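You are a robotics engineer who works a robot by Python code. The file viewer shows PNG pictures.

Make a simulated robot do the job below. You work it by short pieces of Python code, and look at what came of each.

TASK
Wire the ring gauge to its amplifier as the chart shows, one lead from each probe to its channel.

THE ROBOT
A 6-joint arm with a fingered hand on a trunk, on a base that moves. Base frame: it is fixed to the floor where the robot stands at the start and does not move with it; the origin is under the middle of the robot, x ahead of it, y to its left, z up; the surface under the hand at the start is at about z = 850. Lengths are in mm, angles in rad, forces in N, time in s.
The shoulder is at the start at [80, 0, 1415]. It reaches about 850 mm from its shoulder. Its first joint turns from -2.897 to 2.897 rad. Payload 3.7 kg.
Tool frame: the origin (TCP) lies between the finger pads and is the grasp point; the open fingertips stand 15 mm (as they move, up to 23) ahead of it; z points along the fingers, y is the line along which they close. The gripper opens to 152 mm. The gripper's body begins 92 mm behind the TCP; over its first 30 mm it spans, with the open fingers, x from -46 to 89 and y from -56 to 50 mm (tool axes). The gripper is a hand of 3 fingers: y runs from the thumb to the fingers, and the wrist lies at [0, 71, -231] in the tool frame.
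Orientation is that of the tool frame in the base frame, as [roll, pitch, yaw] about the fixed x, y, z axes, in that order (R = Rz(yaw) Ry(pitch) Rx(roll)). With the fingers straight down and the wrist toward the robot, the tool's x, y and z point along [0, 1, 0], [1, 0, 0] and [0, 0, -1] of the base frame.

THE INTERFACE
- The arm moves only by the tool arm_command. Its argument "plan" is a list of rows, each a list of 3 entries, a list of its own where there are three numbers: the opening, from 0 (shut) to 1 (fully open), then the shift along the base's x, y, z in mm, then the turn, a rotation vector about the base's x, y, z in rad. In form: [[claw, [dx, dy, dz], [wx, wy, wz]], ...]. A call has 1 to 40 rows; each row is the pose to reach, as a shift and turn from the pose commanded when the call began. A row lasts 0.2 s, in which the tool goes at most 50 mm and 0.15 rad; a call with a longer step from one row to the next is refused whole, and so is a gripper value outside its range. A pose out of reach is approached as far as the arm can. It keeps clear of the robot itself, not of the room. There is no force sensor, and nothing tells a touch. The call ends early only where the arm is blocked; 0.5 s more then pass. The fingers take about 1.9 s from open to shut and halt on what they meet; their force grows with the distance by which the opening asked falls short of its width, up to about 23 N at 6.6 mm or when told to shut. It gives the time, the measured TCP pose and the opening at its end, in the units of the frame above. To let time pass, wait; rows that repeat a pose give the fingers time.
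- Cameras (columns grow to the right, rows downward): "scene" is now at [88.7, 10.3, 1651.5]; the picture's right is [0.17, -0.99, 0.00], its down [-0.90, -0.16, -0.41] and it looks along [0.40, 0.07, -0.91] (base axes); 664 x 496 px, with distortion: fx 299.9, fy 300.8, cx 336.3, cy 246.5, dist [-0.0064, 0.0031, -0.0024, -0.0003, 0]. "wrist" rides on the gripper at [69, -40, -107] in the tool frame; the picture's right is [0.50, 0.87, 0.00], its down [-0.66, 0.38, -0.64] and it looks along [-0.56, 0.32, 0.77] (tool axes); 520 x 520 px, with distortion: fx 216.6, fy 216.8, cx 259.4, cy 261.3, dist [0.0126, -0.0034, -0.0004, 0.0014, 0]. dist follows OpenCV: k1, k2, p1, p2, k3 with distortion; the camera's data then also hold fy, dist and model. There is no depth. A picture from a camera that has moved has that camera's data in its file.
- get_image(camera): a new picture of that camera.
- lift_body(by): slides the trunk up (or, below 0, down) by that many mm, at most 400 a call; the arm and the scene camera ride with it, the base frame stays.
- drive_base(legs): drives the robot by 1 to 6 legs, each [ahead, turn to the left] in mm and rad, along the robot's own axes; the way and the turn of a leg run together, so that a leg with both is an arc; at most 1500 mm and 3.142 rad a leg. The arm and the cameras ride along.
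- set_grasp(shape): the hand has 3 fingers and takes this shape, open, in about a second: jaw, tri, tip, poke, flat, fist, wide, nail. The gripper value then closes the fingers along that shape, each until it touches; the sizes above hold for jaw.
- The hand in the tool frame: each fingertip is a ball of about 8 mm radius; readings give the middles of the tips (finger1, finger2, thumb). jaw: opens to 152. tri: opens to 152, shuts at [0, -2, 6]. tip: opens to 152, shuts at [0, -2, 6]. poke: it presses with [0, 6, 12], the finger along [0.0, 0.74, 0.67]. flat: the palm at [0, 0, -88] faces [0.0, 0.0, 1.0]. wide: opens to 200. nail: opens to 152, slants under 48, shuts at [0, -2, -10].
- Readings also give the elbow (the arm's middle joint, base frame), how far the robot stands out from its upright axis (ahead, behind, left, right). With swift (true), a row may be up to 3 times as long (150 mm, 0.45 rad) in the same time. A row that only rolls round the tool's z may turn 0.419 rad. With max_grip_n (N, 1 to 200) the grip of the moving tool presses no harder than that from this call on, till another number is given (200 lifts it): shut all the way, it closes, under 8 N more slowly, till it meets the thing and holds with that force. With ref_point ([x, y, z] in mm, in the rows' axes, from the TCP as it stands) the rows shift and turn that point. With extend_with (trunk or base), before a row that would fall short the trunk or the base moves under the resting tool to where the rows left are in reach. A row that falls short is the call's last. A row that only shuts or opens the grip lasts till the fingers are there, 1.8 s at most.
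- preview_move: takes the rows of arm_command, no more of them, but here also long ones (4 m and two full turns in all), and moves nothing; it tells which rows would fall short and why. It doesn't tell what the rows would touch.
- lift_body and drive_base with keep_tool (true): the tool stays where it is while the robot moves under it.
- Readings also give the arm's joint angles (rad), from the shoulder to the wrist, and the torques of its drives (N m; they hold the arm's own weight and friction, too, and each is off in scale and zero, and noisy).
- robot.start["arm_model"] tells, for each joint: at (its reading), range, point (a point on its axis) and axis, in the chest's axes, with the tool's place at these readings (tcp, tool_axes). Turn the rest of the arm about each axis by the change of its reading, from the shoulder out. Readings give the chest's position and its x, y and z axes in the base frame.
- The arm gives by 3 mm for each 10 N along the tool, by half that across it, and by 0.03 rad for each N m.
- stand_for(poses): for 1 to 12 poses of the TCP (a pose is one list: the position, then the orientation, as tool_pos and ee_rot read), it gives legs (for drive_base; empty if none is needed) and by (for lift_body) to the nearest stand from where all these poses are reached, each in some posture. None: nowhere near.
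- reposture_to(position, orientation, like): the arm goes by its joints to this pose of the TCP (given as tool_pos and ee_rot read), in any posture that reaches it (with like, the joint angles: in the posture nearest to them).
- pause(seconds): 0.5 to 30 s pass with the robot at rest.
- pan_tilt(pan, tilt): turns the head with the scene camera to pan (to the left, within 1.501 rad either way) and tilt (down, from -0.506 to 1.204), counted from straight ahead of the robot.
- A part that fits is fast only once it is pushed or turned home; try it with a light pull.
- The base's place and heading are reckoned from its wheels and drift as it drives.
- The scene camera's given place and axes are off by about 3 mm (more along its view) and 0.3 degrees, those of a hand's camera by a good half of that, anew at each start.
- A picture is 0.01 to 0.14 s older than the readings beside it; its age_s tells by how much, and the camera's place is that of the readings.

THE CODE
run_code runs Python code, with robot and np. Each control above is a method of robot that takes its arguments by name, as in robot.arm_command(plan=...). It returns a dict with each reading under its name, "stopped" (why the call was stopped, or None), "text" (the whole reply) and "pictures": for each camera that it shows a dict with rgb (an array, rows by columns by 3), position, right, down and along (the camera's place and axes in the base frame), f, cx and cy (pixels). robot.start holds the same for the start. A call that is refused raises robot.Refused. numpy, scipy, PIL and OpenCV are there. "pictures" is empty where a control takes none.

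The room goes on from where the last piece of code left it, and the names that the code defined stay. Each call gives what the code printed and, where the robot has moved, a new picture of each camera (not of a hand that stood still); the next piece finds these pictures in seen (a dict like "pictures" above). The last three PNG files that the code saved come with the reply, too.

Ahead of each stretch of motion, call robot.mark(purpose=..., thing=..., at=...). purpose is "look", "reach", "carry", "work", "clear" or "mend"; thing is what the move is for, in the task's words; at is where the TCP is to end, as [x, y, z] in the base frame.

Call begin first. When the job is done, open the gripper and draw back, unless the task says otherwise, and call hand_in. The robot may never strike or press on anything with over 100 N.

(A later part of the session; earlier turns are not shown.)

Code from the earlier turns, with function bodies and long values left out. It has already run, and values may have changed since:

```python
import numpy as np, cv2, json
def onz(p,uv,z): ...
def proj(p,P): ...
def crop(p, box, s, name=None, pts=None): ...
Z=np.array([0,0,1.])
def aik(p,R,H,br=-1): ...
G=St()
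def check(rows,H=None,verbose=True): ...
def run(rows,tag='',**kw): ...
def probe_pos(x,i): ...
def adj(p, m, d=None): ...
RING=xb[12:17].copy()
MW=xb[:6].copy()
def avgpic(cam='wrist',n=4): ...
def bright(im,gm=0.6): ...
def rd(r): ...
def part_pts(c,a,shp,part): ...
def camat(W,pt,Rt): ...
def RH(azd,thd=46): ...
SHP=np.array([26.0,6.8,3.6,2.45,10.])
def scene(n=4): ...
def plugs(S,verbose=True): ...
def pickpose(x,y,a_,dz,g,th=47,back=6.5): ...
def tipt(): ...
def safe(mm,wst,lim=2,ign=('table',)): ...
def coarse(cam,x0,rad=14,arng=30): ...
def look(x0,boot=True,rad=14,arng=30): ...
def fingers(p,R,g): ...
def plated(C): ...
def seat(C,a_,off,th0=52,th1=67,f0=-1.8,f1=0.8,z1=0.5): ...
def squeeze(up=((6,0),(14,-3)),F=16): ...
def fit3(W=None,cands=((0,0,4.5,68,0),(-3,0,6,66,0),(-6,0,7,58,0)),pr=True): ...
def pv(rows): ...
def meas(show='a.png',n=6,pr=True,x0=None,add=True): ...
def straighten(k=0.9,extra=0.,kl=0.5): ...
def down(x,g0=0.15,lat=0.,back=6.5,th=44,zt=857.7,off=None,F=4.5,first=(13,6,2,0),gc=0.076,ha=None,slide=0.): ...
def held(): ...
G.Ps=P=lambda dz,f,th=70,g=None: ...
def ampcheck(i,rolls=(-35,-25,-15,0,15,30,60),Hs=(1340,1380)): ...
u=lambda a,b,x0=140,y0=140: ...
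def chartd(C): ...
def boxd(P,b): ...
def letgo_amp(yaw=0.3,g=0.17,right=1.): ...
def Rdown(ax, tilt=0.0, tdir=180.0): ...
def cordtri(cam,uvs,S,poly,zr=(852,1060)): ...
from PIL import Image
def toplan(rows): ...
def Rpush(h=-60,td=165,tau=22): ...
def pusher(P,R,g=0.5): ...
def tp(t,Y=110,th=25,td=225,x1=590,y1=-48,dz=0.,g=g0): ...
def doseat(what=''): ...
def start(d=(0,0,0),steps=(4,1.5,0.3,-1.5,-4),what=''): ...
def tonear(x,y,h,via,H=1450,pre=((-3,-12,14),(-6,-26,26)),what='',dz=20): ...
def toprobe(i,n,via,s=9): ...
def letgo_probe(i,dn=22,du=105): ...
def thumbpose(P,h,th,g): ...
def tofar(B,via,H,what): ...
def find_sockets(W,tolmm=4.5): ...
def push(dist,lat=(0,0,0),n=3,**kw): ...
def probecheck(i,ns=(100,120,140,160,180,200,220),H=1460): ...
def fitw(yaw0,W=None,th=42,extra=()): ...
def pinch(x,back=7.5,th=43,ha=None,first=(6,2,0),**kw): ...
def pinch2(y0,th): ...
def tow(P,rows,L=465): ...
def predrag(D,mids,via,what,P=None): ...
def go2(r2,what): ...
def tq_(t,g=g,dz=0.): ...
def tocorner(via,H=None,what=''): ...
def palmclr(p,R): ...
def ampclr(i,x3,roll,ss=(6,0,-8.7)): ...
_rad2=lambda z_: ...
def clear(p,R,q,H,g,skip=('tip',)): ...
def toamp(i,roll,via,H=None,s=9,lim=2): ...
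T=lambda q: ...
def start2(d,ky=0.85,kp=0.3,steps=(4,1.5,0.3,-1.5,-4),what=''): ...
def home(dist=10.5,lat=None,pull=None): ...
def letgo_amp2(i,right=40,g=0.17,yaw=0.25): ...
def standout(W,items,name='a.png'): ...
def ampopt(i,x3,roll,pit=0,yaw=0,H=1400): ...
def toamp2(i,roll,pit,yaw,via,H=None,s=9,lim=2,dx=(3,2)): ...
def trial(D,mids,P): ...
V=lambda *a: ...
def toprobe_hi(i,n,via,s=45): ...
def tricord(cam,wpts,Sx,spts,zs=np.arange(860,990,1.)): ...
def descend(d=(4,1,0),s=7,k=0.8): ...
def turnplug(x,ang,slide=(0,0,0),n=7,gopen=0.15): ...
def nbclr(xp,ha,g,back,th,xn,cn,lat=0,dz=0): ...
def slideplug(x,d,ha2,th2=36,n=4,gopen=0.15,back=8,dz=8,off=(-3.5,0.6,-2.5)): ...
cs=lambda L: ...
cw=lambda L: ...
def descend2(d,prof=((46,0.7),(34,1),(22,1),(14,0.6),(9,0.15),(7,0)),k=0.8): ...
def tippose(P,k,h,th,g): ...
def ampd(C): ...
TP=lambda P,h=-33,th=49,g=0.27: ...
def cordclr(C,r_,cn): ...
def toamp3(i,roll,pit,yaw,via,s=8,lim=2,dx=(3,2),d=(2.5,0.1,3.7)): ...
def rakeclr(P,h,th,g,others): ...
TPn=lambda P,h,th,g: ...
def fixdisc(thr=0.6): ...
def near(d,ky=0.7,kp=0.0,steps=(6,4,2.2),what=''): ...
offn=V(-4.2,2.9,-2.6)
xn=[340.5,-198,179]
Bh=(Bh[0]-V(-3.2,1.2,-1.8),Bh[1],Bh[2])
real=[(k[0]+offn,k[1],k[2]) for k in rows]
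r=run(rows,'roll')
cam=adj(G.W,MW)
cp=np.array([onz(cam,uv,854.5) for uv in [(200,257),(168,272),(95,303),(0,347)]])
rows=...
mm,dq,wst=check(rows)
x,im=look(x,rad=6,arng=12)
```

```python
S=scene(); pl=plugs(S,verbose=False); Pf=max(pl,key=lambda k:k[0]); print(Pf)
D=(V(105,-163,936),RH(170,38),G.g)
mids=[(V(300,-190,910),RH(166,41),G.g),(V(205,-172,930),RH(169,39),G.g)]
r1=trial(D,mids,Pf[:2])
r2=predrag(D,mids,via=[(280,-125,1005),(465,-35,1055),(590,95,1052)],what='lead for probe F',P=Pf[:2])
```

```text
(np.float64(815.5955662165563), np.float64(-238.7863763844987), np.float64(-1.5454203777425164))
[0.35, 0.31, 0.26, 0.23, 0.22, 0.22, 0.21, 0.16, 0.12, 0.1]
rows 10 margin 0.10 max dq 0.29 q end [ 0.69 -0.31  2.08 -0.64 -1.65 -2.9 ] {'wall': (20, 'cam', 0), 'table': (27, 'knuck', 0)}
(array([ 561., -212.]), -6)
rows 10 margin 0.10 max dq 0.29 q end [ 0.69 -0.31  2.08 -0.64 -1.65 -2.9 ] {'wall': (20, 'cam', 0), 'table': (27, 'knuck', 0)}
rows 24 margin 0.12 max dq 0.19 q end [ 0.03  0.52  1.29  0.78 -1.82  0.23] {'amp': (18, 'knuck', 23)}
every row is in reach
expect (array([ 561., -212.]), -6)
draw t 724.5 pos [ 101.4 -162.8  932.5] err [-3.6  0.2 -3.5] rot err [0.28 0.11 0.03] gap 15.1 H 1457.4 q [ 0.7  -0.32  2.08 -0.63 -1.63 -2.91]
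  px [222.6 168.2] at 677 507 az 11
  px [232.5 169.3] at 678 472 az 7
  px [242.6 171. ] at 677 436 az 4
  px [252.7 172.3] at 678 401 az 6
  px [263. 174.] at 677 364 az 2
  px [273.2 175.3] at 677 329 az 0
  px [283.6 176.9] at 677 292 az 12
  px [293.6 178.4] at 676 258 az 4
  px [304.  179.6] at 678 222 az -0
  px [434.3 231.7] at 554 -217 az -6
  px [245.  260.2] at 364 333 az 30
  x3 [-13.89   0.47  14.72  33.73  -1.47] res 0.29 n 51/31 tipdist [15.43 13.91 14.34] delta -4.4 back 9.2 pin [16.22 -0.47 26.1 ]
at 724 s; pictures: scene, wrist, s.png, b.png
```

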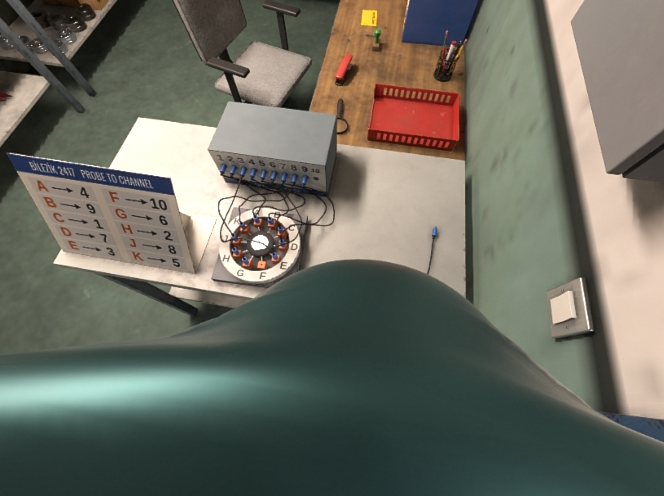

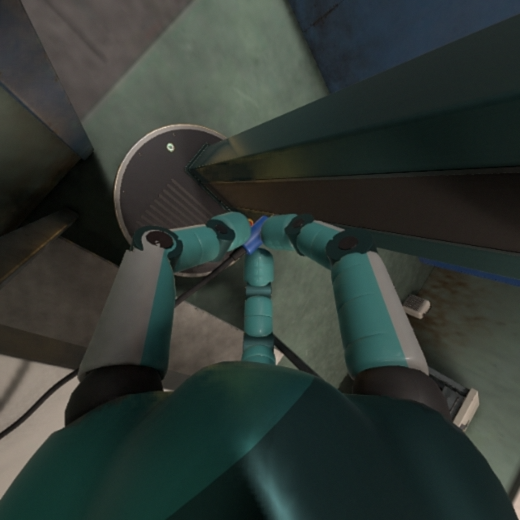

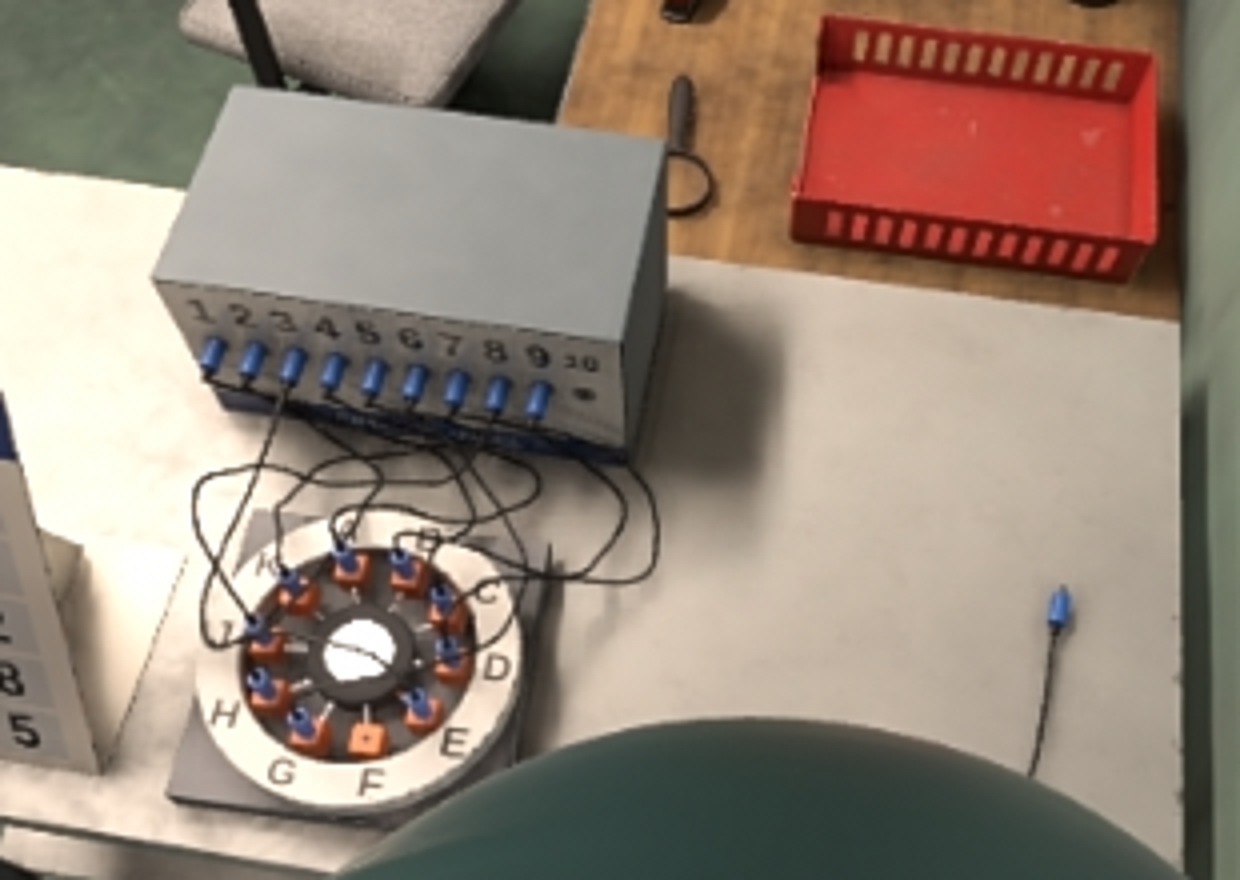

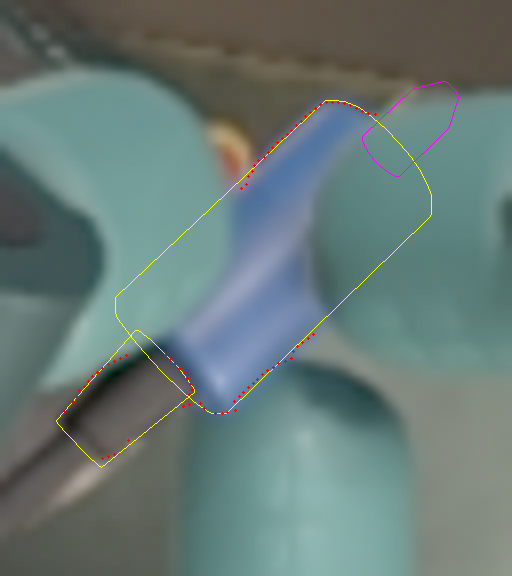

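```python
try: go2(r2,'plug of the lead for probe F')
except RuntimeError as ex: print(ex)
```

```text
to corner t 729.8 pos [ 624.2  135.4 1035.5] err [-2.42  1.81 -3.59] rot err [-0.26 -0.23  0.02] gap 12.5 H 1457.4 q [ 0.03  0.51  1.3   0.78 -1.81  0.24]
   tips [[8.8, -0.1, 3.9], [-6.7, 13.6, 5.7], [-6.6, -12.4, 6.8]] pinch 26.0 gap 12.5 tq [1.13, 10.69, 2.12, 4.15, 1.14, 0.43, 0.0]
  x3 [-16.11   0.93  17.25  34.76  -0.32] res 0.20 n 45/36 tipdist [15.97 13.87 14.09] delta -5.2 back 9.3 pin [15.73  0.71 28.09]
[-3.53  1.76 -2.8 ]
plug not held
at 730 s; pictures: scene, wrist, b.png
```

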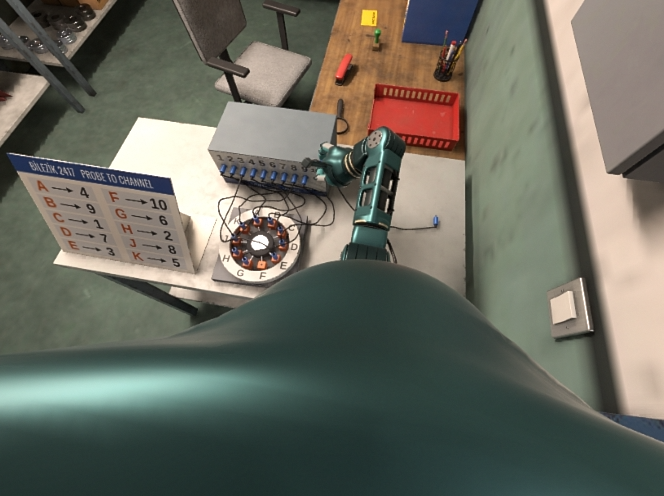

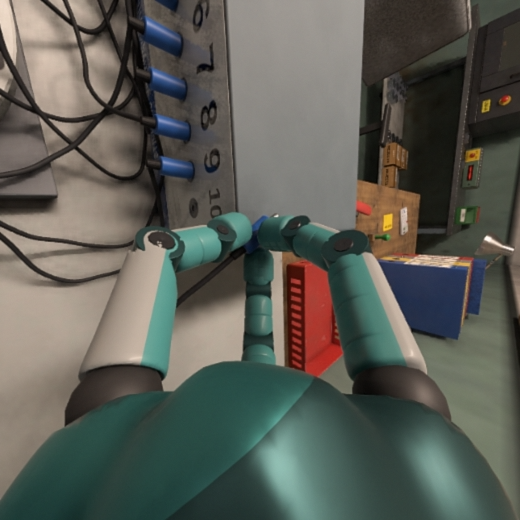

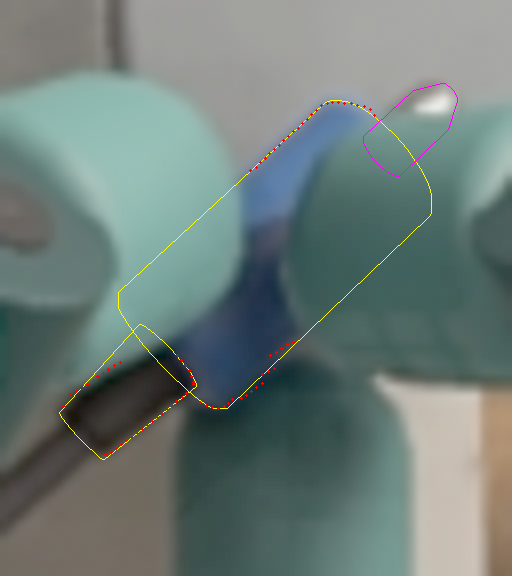

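```python
OFFS=np.array([-3.2,0.5,-1.0]); doseat('plug of the lead for probe F')
a0=G.a; tp0=tipt()
probecheck(5,(130,140,150,160,230,240,250,260,270,280),G.H)
S=scene(); plugs(S); Spre=S
```

```text
touch t 730.7 pos [ 622.4  135.9 1029.7] err [-4.14  2.29 -0.28] rot err [ 0.1  -0.25  0.13] gap 12.6 H 1458.4 q [ 0.04  0.5   1.28  0.79 -1.78  0.2 ]
press t 732.0 pos [ 621.5  134.  1018.2] err [-4.93  0.48 -1.79] rot err [-0.12 -0.24 -0.1 ] gap 13.0 H 1457.4 q [ 0.1   0.4   1.21  0.96 -1.57 -0.11]
   tips [[16.8, -0.8, 7.0], [-7.1, 12.1, 5.6], [-8.4, -12.7, 6.7]] pinch 24.8 gap 13.0 tq [1.3, 8.83, 1.83, 3.52, 0.71, 0.03, 0.22]
  x3 [ 1.4  -0.46  7.18 67.75 -4.16] res 0.27 n 80/51 tipdist [13.83 14.48 15.54] pin tip [12.24 -2.55 32.48] 
squeeze t 733.8 pos [ 620.6  131.7 1032. ] err [-3.54  0.11 -2.69] rot err [-0.21  0.02  0.04] gap 12.9 H 1457.4 q [ 0.1   0.39  1.28  0.96 -1.61 -0.07]
   tips [[13.6, 0.9, 6.5], [-5.8, 10.0, 4.8], [-6.1, -10.0, 5.1]] pinch 20.0 gap 12.9 tq [0.65, 10.59, 1.79, 3.94, 1.48, 0.49, 0.06]
  x3 [ 1.16 -0.22  6.58 72.9  -4.72] res 0.26 n 43/50 tipdist [11.82 11.76 12.01] pin tip [ 9.39 -2.53 32.74] 
F 130 m -0.27 / -0.57 [-0.5  -2.28 -0.3 ]  g0.00 nb 10.3 g0.19 nb 10.2 {'ring': (13, 'knuck')}
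F 140 m -0.22 / -0.49 [-0.61 -2.23 -0.49]  g0.00 nb 15.7 g0.19 nb 15.7 {'ring': (13, 'knuck')}
F 150 m -0.16 / -0.41 [-0.71 -2.16 -0.66]  g0.00 nb 14.1 g0.19 nb 11.8 {'ring': (13, 'knuck')}
F 160 m -0.07 / -0.31 [-0.77 -2.08 -0.83]  g0.00 nb 10.2 g0.19 nb 6.6 {'ring': (13, 'knuck')}
F 230 m 0.71 / 0.41 [-0.58 -1.19 -1.91]  g0.00 nb 9.0 g0.19 nb 4.7 {'ring': (13, 'knuck')}
F 240 m 0.70 / 0.39 [-0.43 -1.08 -2.14]  g0.00 nb 12.2 g0.19 nb 8.6 {'ring': (13, 'knuck')}
F 250 m 0.60 / 0.39 [-0.24 -1.   -2.41]  g0.00 nb 15.3 g0.19 nb 12.9 {'ring': (13, 'knuck')}
F 260 m 0.31 / 0.30 [-0.03 -0.97 -2.69]  g0.00 nb 13.9 g0.19 nb 14.9 {'ring': (13, 'knuck')}
F 270 m 0.03 / 0.10 [ 0.18 -0.98 -2.97]  g0.00 nb 8.1 g0.19 nb 8.9 {'ring': (13, 'knuck')}
F 280 m -0.06 / -0.09 [ 0.37 -1.04  3.06]  g0.00 nb 2.0 g0.19 nb 2.1 {'ring': (13, 'knuck')}
  px [222.6 168.2] at 677 507 az 11
  px [232.4 169.6] at 677 472 az 4
  px [242.6 171. ] at 677 436 az 4
  px [252.8 172.2] at 678 400 az 4
  px [262.8 174.1] at 676 364 az 0
  px [273.1 175.3] at 677 329 az 1
  px [283.4 176.8] at 677 293 az 8
  px [293.7 178.3] at 677 257 az 2
  px [303.9 179.5] at 678 222 az 1
  px [433.6 219.9] at 596 -213 az 3
at 734 s; pictures: scene, wrist, a.png
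```

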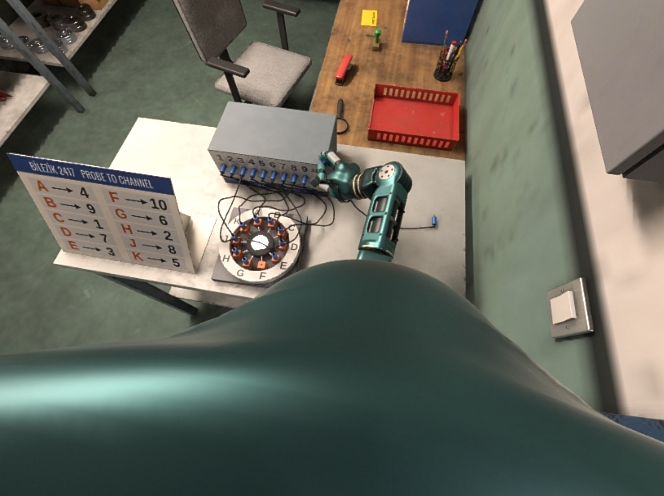

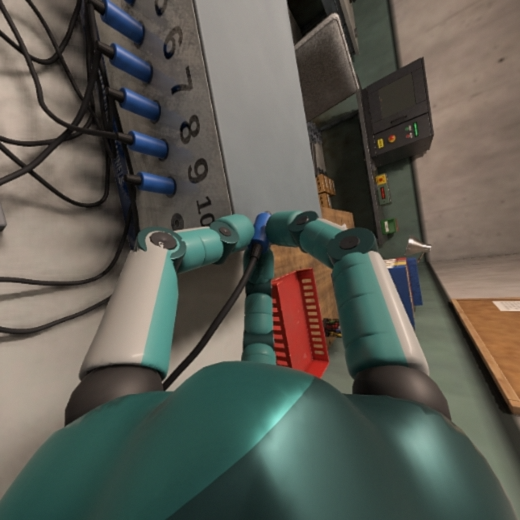

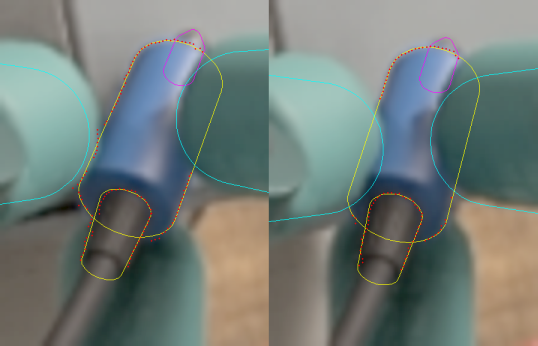

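```python
e=toprobe_hi(5,237,[(520,135,1052),(400,205,1040)],s=48)
```

```text
rows 26 margin 0.21 max dq 0.12 q end [-0.86 -0.05  2.05 -0.44 -1.3  -2.17] {'amp': (18, 'knuck', 0), 'p4': (44, 'knuck', 25), 'p6': (45, 'knuck', 25)}
every row is in reach
to probe t 739.4 pos [343.7 268.7 976.8] err [-4.22 -0.25 -1.92] rot err [-0.26 -0.25 -0.12] gap 13.6 H 1458.4 q [-0.87 -0.06  2.05 -0.45 -1.29 -2.15]
   tips [[13.6, 0.9, 6.5], [-5.8, 10.3, 3.4], [-6.1, -10.0, 5.1]] pinch 20.4 gap 13.6 tq [1.44, 6.24, 2.39, 4.41, 0.03, 1.1, 0.18]
  x3 [ 1.25 -0.19  6.27 76.93 -1.45] res 0.25 n 31/29 tipdist [11.96 12.11 12.07] pin tip [ 7.53 -0.89 33.04] 
  locate p5 arc 0 sd [0.29 0.5  0.74] res 0.0 tool-cmd [-4.2  -0.43 -2.03]
  tip-socket [-4.43  2.03 46.37] axis off 5.2 deg [-0.01  0.09 -1.  ]
  px [222.6 168.2] at 677 507 az 11
  px [232.6 169.2] at 678 472 az 5
  px [242.6 171.1] at 677 436 az 5
  px [252.8 172.2] at 678 400 az 4
  px [262.9 174.1] at 676 364 az 7
  px [273.  175.2] at 677 329 az 3
  px [283.4 177. ] at 676 293 az 8
  px [293.7 178.3] at 677 257 az 2
  px [303.9 179.5] at 678 222 az 1
  px [343.7 209.3] at 587 72 az 2
at 740 s; pictures: scene, wrist, a.png, s.png, w.png
```

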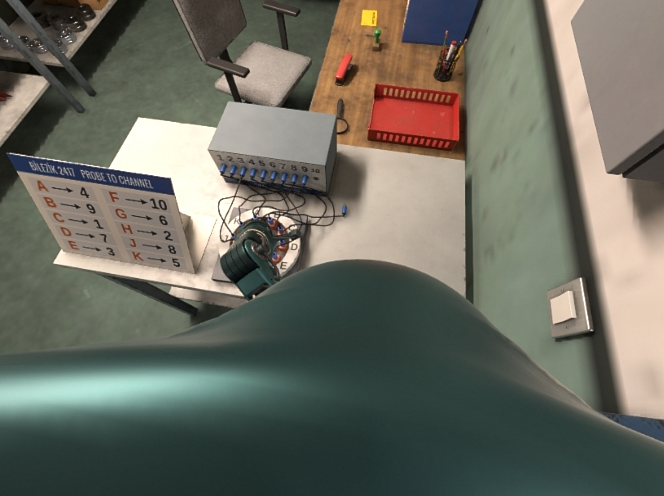

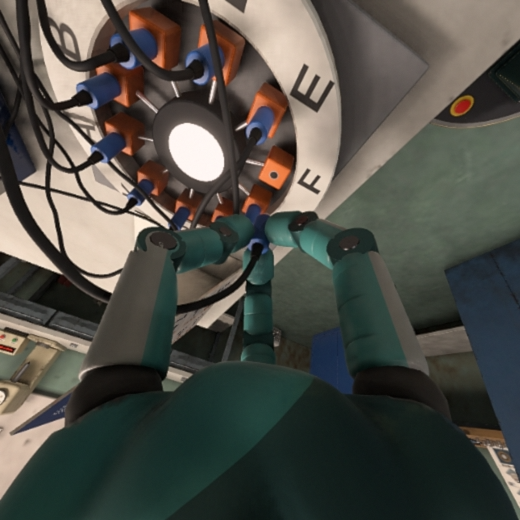

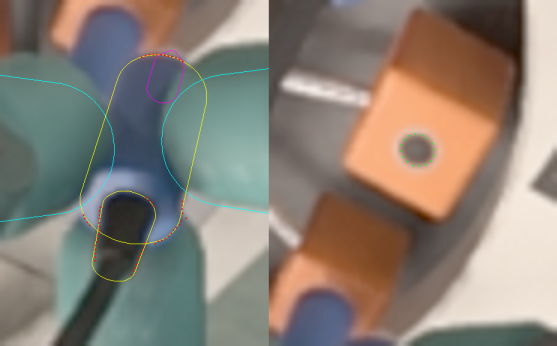

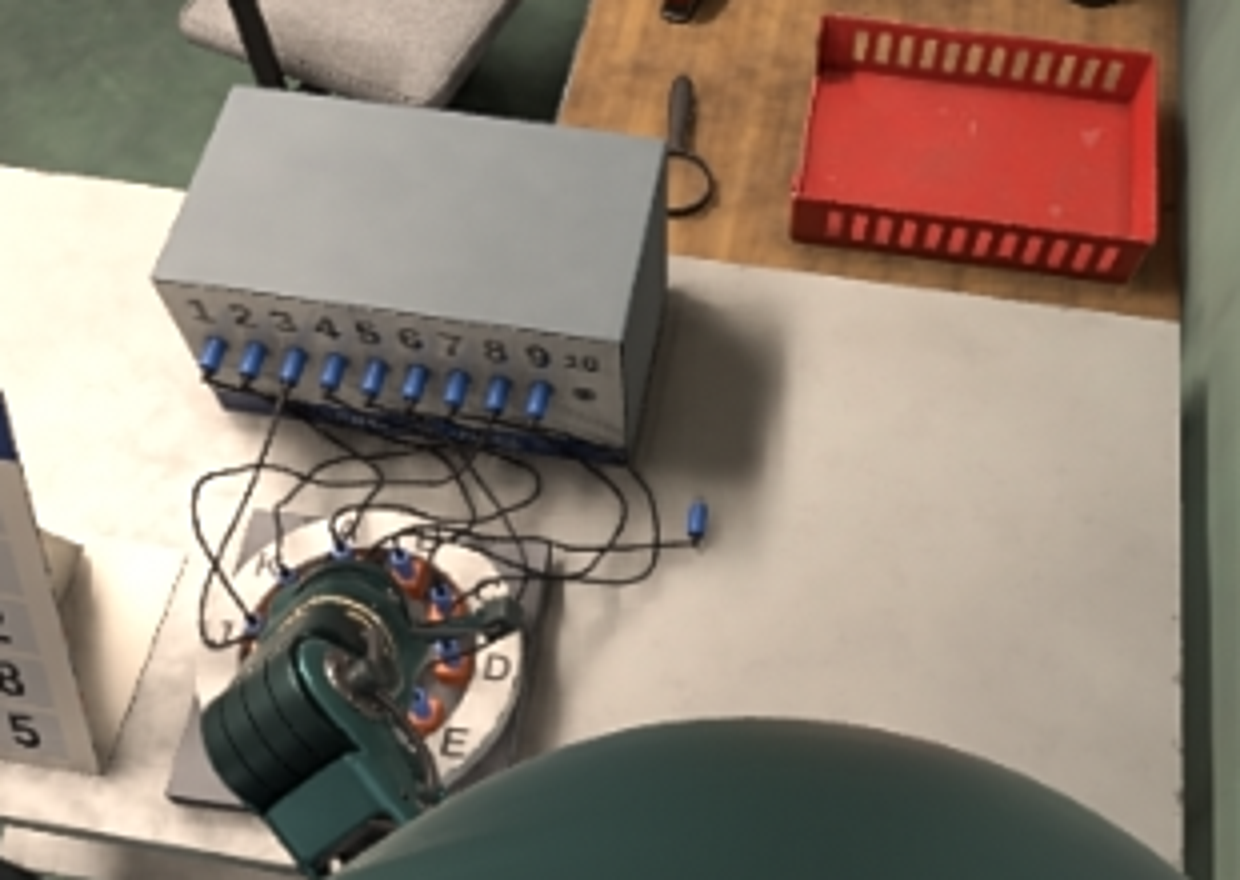

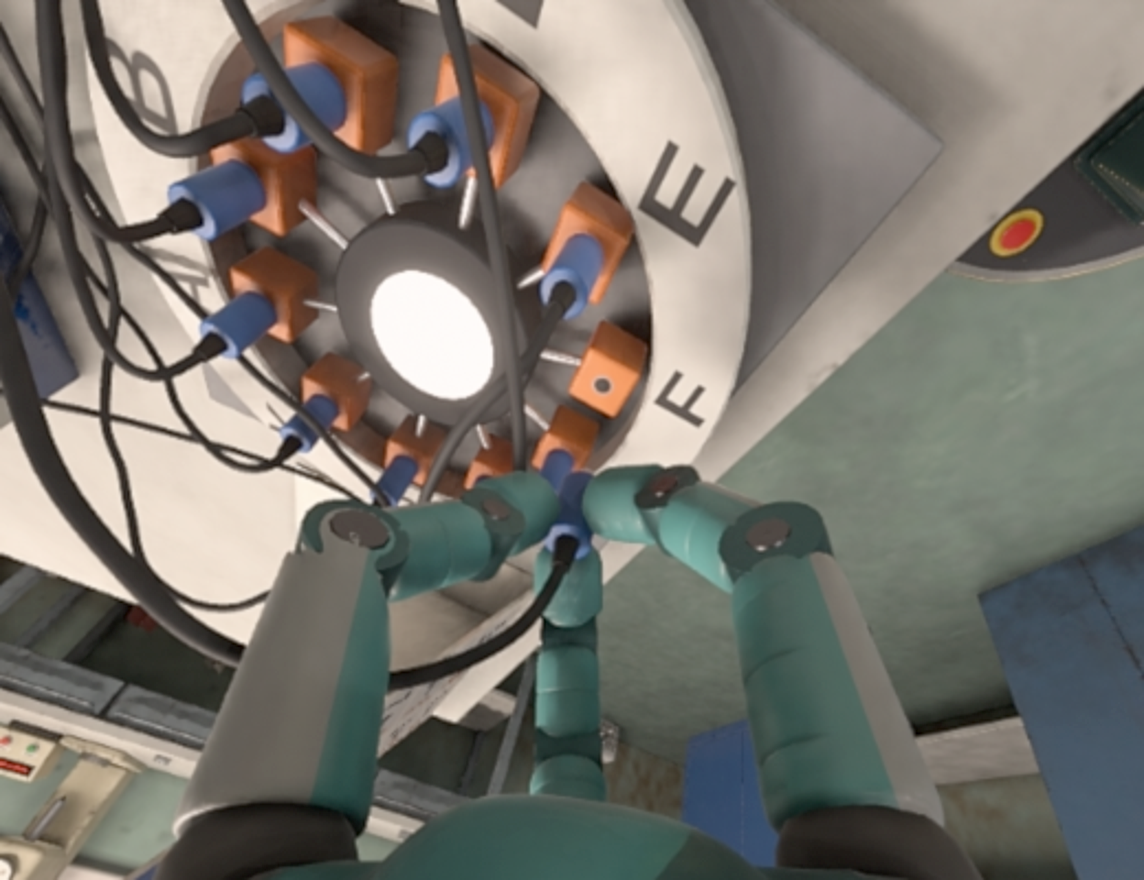

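```python
e=descend2((-5,0,0),prof=((39,0.7),(29,1),(18,0.8),(11,0.25),(7,0)))
```

```text
rows 5 margin 0.57 max dq 0.04 q end [-0.89 -0.03  1.89 -0.51 -1.22 -2.12] {'plate': (53, 'knuck', 4), 'ring': (33, 'knuck', 4), 'p7': (53, 'knuck', 4), 'p4': (19, 'knuck', 4), 'p6': (14, 'knuck', 4), 'p3': (43, 'knuck', 4)}
down t 741.0 pos [347.4 270.9 934.8] err [-4.77  1.54 -4.02] rot err [ 0.09  0.16 -0.06] gap 13.6 H 1458.4 q [-0.9  -0.04  1.88 -0.52 -1.22 -2.1 ]
   tips [[13.6, 0.9, 6.5], [-5.8, 10.3, 3.4], [-6.1, -10.0, 5.1]] pinch 20.4 gap 13.6 tq [0.45, 6.98, 1.9, 4.19, -0.43, 0.81, 0.25]
  x3 [ 1.24 -0.37  6.16 77.31 -2.82] res 0.40 n 46/28 tipdist [12.03 12.2  11.96] pin tip [ 7.3  -1.74 32.95] 
  locate  arc 0 sd [0.85 0.85 0.85] res 0.0 tool-cmd [-5.1   1.32 -3.05]
  tip-socket [-0.3   1.52  5.39] axis off 1.2 deg [ 0.02  0.01 -1.  ]
at 741 s; pictures: scene, wrist, a.png, w.png
```

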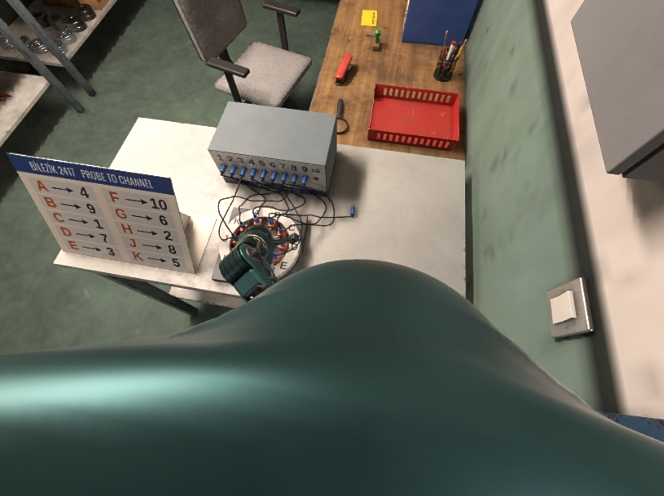

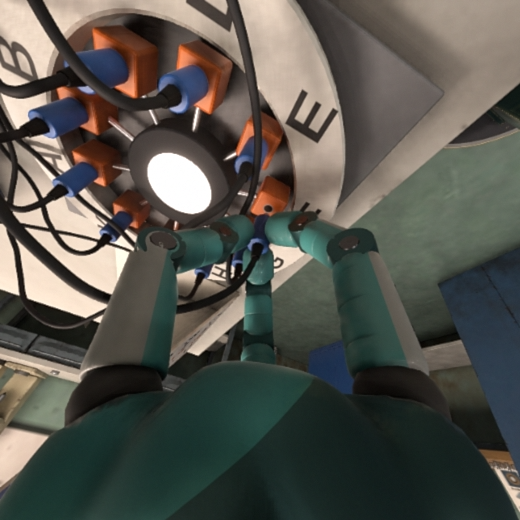

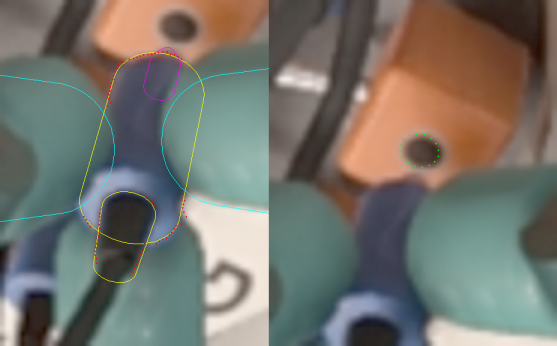

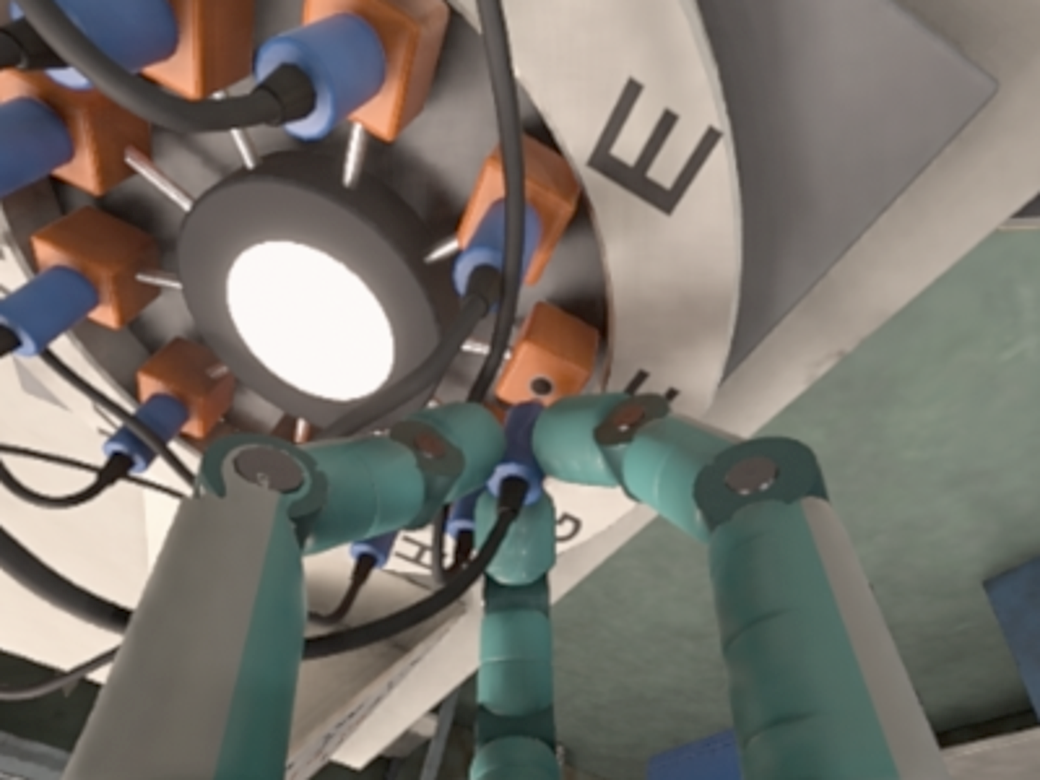

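```python
e=start(what='plug into probe F',steps=(3,1.3,0.1,-2,-4.5))
```

```text
rows 6 margin 0.69 max dq 0.02 q end [-0.88 -0.03  1.84 -0.51 -1.19 -2.11] {'plate': (39, 'knuck', 5), 'ring': (19, 'knuck', 5), 'p7': (51, 'knuck', 5), 'p4': (15, 'knuck', 5), 'p6': (9, 'knuck', 5), 'p3': (35, 'fing', 5), 'p2': (56, 'fing', 5)}
in t 742.5 pos [349.4 269.8 928. ] err [-3.44  1.66 -0.94] rot err [ 0.04 -0.19  0.01] gap 13.0 H 1458.4 q [-0.9  -0.03  1.85 -0.52 -1.21 -2.1 ]
   tips [[13.6, 0.9, 6.5], [-5.8, 10.3, 3.4], [-6.1, -10.0, 5.1]] pinch 20.4 gap 13.0 tq [0.41, 5.88, 1.65, 3.52, -0.27, 0.6, 0.27]
  x3 [ 1.32 -0.08  6.07 77.28 -0.66] res 0.28 n 46/32 tipdist [11.9  12.13 12.18] pin tip [ 7.39 -0.4  32.89] 
  locate  arc 0 sd [0.85 0.85 0.85] res 0.0 tool-cmd [-4.02  1.61 -1.26]
  tip-socket [ 0.05  0.82 -2.62] axis off 1.8 deg [-0.02  0.02 -1.  ]
at 742 s; pictures: scene, wrist, a.png
```

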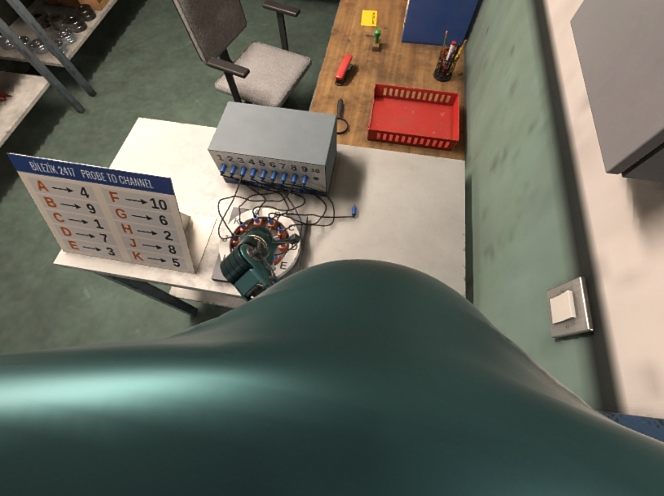

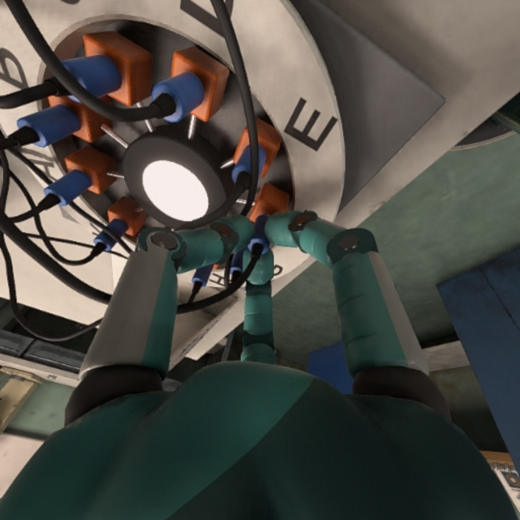

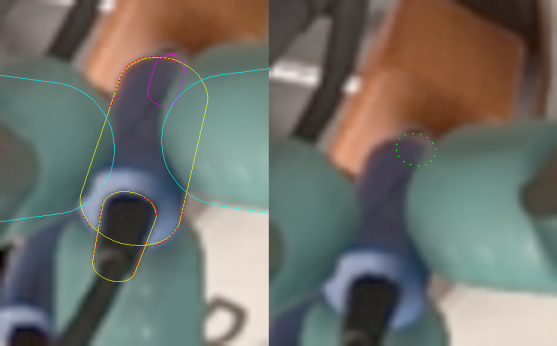

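```python
print(home(10.2))
```

```text
push t 743.6 pos [350.7 268.8 922.7] err [-2.12  1.07  3.96] rot err [ 0.26 -0.31  0.09] gap 13.0 H 1457.4 q [-0.89 -0.03  1.83 -0.52 -1.18 -2.09]
   tips [[13.3, -0.2, 4.8], [-5.8, 10.3, 3.4], [-6.1, -10.0, 5.1]] pinch 20.4 gap 13.0 tq [2.35, 4.02, 1.86, 1.46, -0.33, 0.15, 0.13]
  x3 [ 1.41  0.05  5.8  75.77 -0.22] res 0.27 n 46/42 tipdist [11.71 12.04 12.28] pin tip [ 8.13 -0.06 32.46] 
  locate  arc 0 sd [0.85 0.85 0.85] res 0.0 tool-cmd [-3.16  1.88  3.64]
  tip-socket [ 0.26  0.34 -7.65] axis off 2.4 deg [-0.04  0.01 -1.  ]
  depth 7.7, give 6.7
push t 744.7 pos [348.4 270.1 922.8] err [-4.42  2.37 -4.93] rot err [-0.08 -0.13  0.08] gap 12.4 H 1458.4 q [-0.9  -0.03  1.84 -0.52 -1.19 -2.09]
   tips [[13.7, -0.1, 6.0], [-6.0, 10.5, 5.0], [-6.1, -10.0, 5.1]] pinch 20.5 gap 12.4 tq [1.87, 7.74, 2.55, 5.43, -0.84, 1.31, 0.19]
  x3 [ 1.38 -0.08  6.89 76.66 -1.86] res 0.26 n 47/33 tipdist [11.81 12.07 12.23] pin tip [ 7.93 -1.   33.61] 
  locate  arc 0 sd [0.85 0.85 0.85] res 0.0 tool-cmd [-4.32  2.21 -4.62]
  tip-socket [-0.06  0.4  -8.04] axis off 0.8 deg [-0.01  0.   -1.  ]
  pulled: depth 8.0, give -1.6
True
at 745 s; pictures: scene, wrist, a.png
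```

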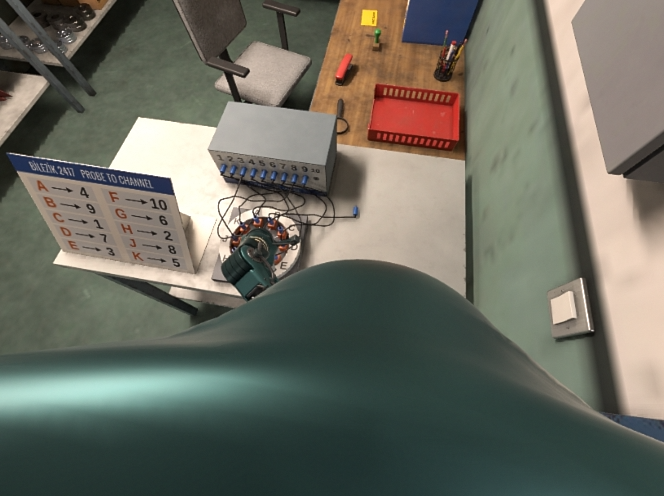

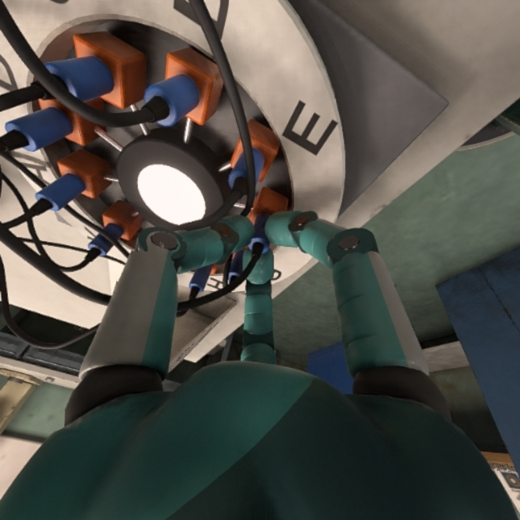

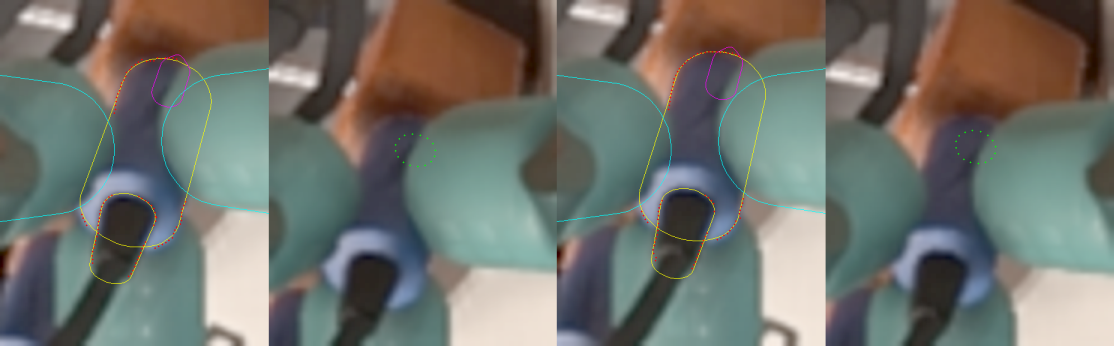

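```python
W=avgpic(n=6); cam=camat(W,G.pt,G.Rt); ims=[]
for j,h in ((5,34),(4,34),(3,48)):
    P_=probe_pos(RING,j); uv=np.array(proj(cam,P_+Z*6)).ravel(); box=(int(uv[0])-h,int(uv[1])-h,int(uv[0])+h,int(uv[1])+h); s=480/(2*h)
    im=bright(crop(cam,box,s),0.6).copy()[:478,:478]; T=lambda q:np.round((np.atleast_2d(q)-box[:2]+.5)*s-.5).astype(np.int32)
    for k in range(2): cv2.polylines(im,[cv2.convexHull(T(proj(cam,part_pts(P_+Z*13,-Z,SHP,k))))],True,(255,255,0),1)
    u=(P_-np.r_[RING[:2],P_[2]]); u/=np.linalg.norm(u); v=np.cross(Z,u)
    cv2.polylines(im,[T(proj(cam,np.array([P_+u*a+v*b for a,b in ((-11,-11),(11,-11),(11,11),(-11,11))])))],True,(0,255,0),1)
    ims.append(im)
Image.fromarray(np.hstack(ims)).save('a.png')
```

```text
at 745 s; pictures: a.png
```

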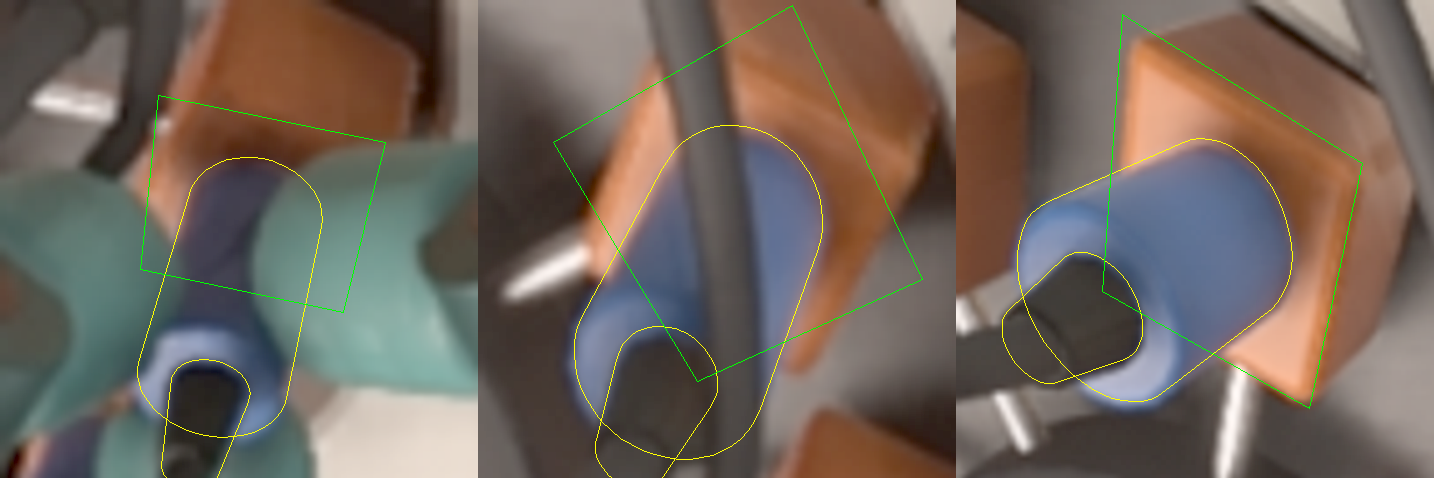

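```python
pl=letgo_probe(5,dn=20,du=105)
W=avgpic(); G.W=W; standout(W,[('p',4),('p',5),('p',6)])
```

```text
rows 6 margin 0.35 max dq 0.14 q end [-0.87  0.02  2.22 -0.47 -1.57 -2.32] {'plate': (40, 'knuck', 1), 'ring': (20, 'knuck', 1), 'p2': (53, 'fing', 1), 'p5': (7, 'knuck', 0), 'p7': (48, 'knuck', 1), 'p4': (16, 'knuck', 0), 'p3': (32, 'fing', 1), 'p6': (6, 'knuck', 1)}
every row is in reach
let go t 747.0 pos [ 336.1  251.9 1030.4] err [-5.82  0.94 -2.33] rot err [ 0.03 -0.25 -0.06] gap 24.5 H 1458.6 q [-0.89  0.    2.23 -0.48 -1.56 -2.3 ]
  px [222.7 168.2] at 677 507 az 9
  px [232.6 169.3] at 678 472 az 9
  px [242.6 171. ] at 677 436 az 4
  px [252.8 172.1] at 678 400 az 1
  px [263.  174.2] at 676 364 az 3
  px [273.1 175.3] at 677 329 az 1
  px [283.5 177. ] at 676 293 az 9
  px [293.7 178.3] at 677 258 az 2
  px [303.9 179.6] at 678 223 az 3
at 748 s; pictures: scene, wrist, s.png, a.png
```

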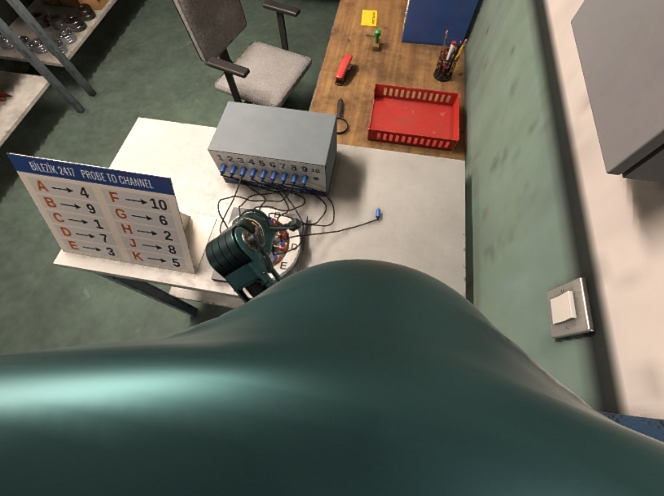

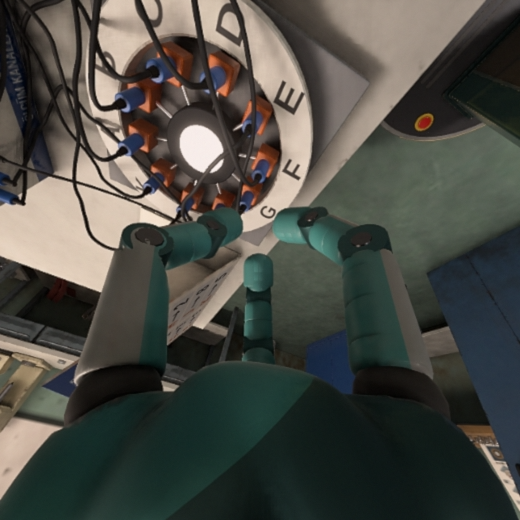

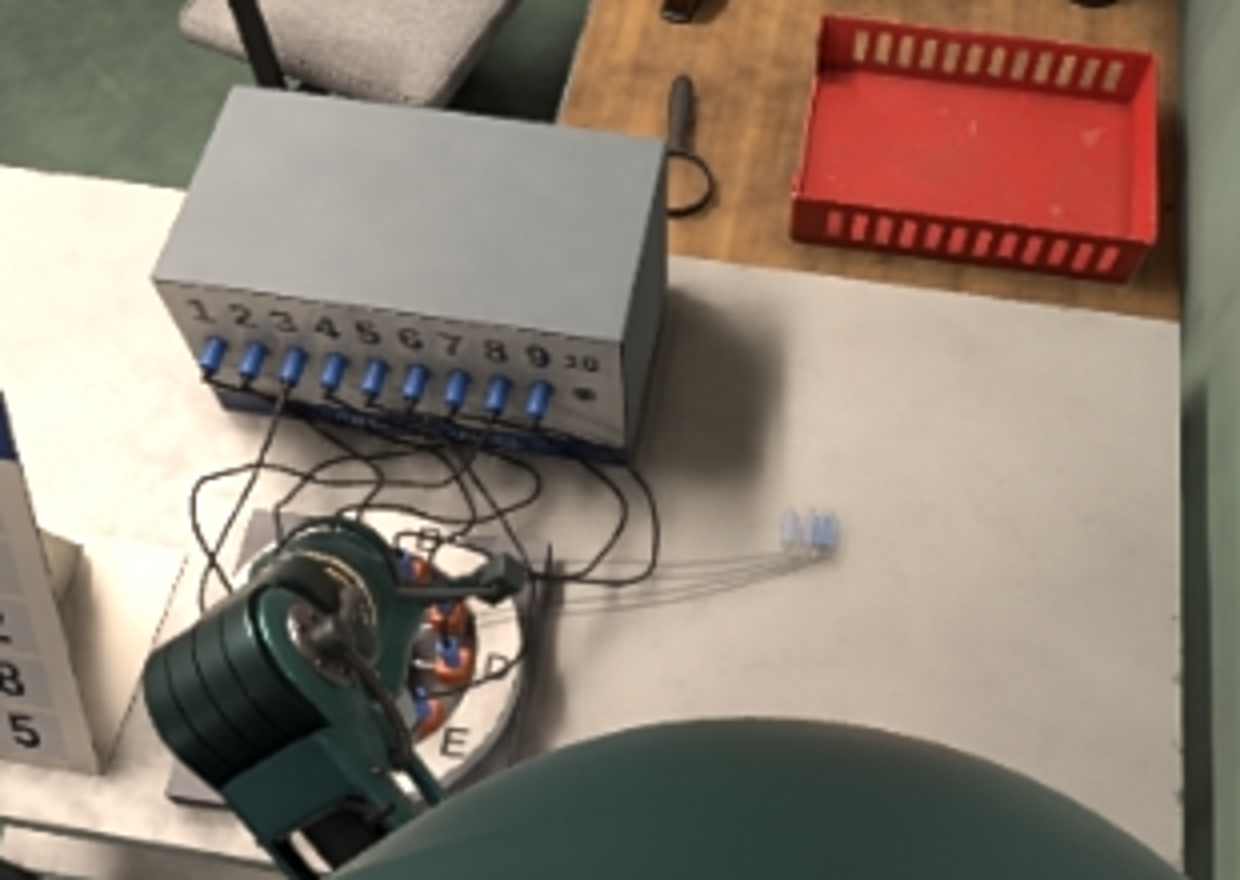

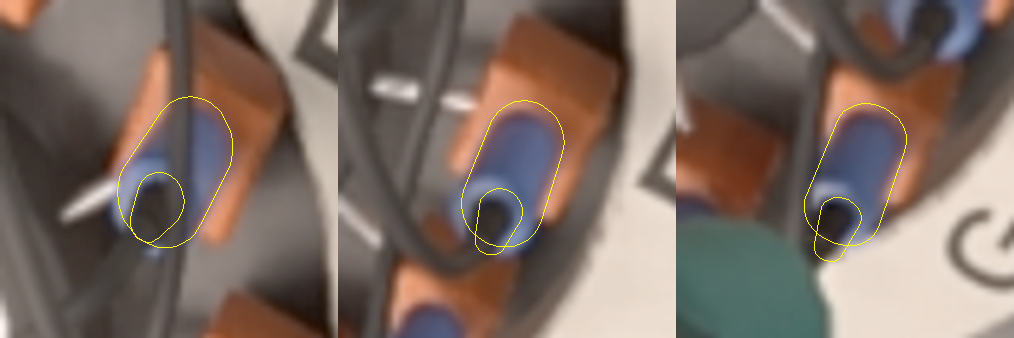

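```python
import inspect
S=scene(); print(plugs(S))
crop(S,(170,80,480,300),4,'s.png')
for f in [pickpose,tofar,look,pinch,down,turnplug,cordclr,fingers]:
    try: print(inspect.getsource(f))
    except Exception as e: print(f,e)
```

```text
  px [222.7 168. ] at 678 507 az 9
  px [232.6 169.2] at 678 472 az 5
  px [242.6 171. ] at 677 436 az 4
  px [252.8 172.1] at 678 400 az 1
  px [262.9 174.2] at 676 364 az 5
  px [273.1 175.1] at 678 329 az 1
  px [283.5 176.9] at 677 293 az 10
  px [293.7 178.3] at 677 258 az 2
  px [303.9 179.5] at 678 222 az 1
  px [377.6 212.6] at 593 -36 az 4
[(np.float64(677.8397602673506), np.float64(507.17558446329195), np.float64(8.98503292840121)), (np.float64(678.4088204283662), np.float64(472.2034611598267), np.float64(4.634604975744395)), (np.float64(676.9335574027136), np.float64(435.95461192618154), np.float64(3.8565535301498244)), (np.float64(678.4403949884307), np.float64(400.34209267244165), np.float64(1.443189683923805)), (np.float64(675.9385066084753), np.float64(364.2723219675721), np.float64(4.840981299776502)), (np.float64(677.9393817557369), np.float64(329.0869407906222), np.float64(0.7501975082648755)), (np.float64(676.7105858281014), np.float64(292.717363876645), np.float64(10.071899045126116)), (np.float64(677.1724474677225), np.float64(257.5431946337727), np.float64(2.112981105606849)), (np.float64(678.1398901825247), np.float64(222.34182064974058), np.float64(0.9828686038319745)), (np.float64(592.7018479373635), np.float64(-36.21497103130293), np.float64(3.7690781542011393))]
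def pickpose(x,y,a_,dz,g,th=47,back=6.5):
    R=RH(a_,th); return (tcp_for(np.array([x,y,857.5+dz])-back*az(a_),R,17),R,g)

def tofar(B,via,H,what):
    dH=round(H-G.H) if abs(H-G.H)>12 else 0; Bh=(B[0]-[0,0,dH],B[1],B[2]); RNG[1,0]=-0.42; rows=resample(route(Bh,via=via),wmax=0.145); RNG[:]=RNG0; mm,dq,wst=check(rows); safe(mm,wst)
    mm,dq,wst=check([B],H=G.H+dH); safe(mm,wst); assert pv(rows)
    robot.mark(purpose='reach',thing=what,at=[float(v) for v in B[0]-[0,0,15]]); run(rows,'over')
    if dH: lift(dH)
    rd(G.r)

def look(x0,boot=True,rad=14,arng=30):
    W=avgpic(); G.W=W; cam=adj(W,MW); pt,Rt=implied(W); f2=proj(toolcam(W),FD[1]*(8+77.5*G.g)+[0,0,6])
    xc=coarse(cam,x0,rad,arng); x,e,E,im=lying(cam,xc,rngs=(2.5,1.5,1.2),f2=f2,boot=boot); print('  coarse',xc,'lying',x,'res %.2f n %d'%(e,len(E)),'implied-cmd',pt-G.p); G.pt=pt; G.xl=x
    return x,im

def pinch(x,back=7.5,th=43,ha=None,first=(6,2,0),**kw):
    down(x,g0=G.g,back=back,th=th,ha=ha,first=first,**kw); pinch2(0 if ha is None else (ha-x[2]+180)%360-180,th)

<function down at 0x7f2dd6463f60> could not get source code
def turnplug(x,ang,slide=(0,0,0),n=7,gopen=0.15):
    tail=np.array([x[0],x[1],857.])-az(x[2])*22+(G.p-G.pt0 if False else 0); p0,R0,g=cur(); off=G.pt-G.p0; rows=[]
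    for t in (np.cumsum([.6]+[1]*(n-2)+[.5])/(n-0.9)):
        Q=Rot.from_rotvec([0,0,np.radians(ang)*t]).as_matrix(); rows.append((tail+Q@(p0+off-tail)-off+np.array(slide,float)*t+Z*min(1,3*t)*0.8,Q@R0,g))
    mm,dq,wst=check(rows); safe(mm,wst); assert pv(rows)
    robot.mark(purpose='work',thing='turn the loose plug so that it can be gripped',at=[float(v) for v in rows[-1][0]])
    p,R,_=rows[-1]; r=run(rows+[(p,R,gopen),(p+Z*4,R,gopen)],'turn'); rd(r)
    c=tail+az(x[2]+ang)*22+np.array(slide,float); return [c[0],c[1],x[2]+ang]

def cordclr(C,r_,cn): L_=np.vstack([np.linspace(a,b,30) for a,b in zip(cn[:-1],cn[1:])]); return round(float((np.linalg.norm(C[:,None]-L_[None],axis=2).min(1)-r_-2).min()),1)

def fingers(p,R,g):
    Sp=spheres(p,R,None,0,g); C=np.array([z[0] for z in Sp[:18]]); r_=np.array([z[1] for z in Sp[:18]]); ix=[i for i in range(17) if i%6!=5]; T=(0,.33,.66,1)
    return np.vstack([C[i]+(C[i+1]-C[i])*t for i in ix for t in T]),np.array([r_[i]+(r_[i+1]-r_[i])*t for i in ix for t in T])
at 748 s; pictures: s.png
```

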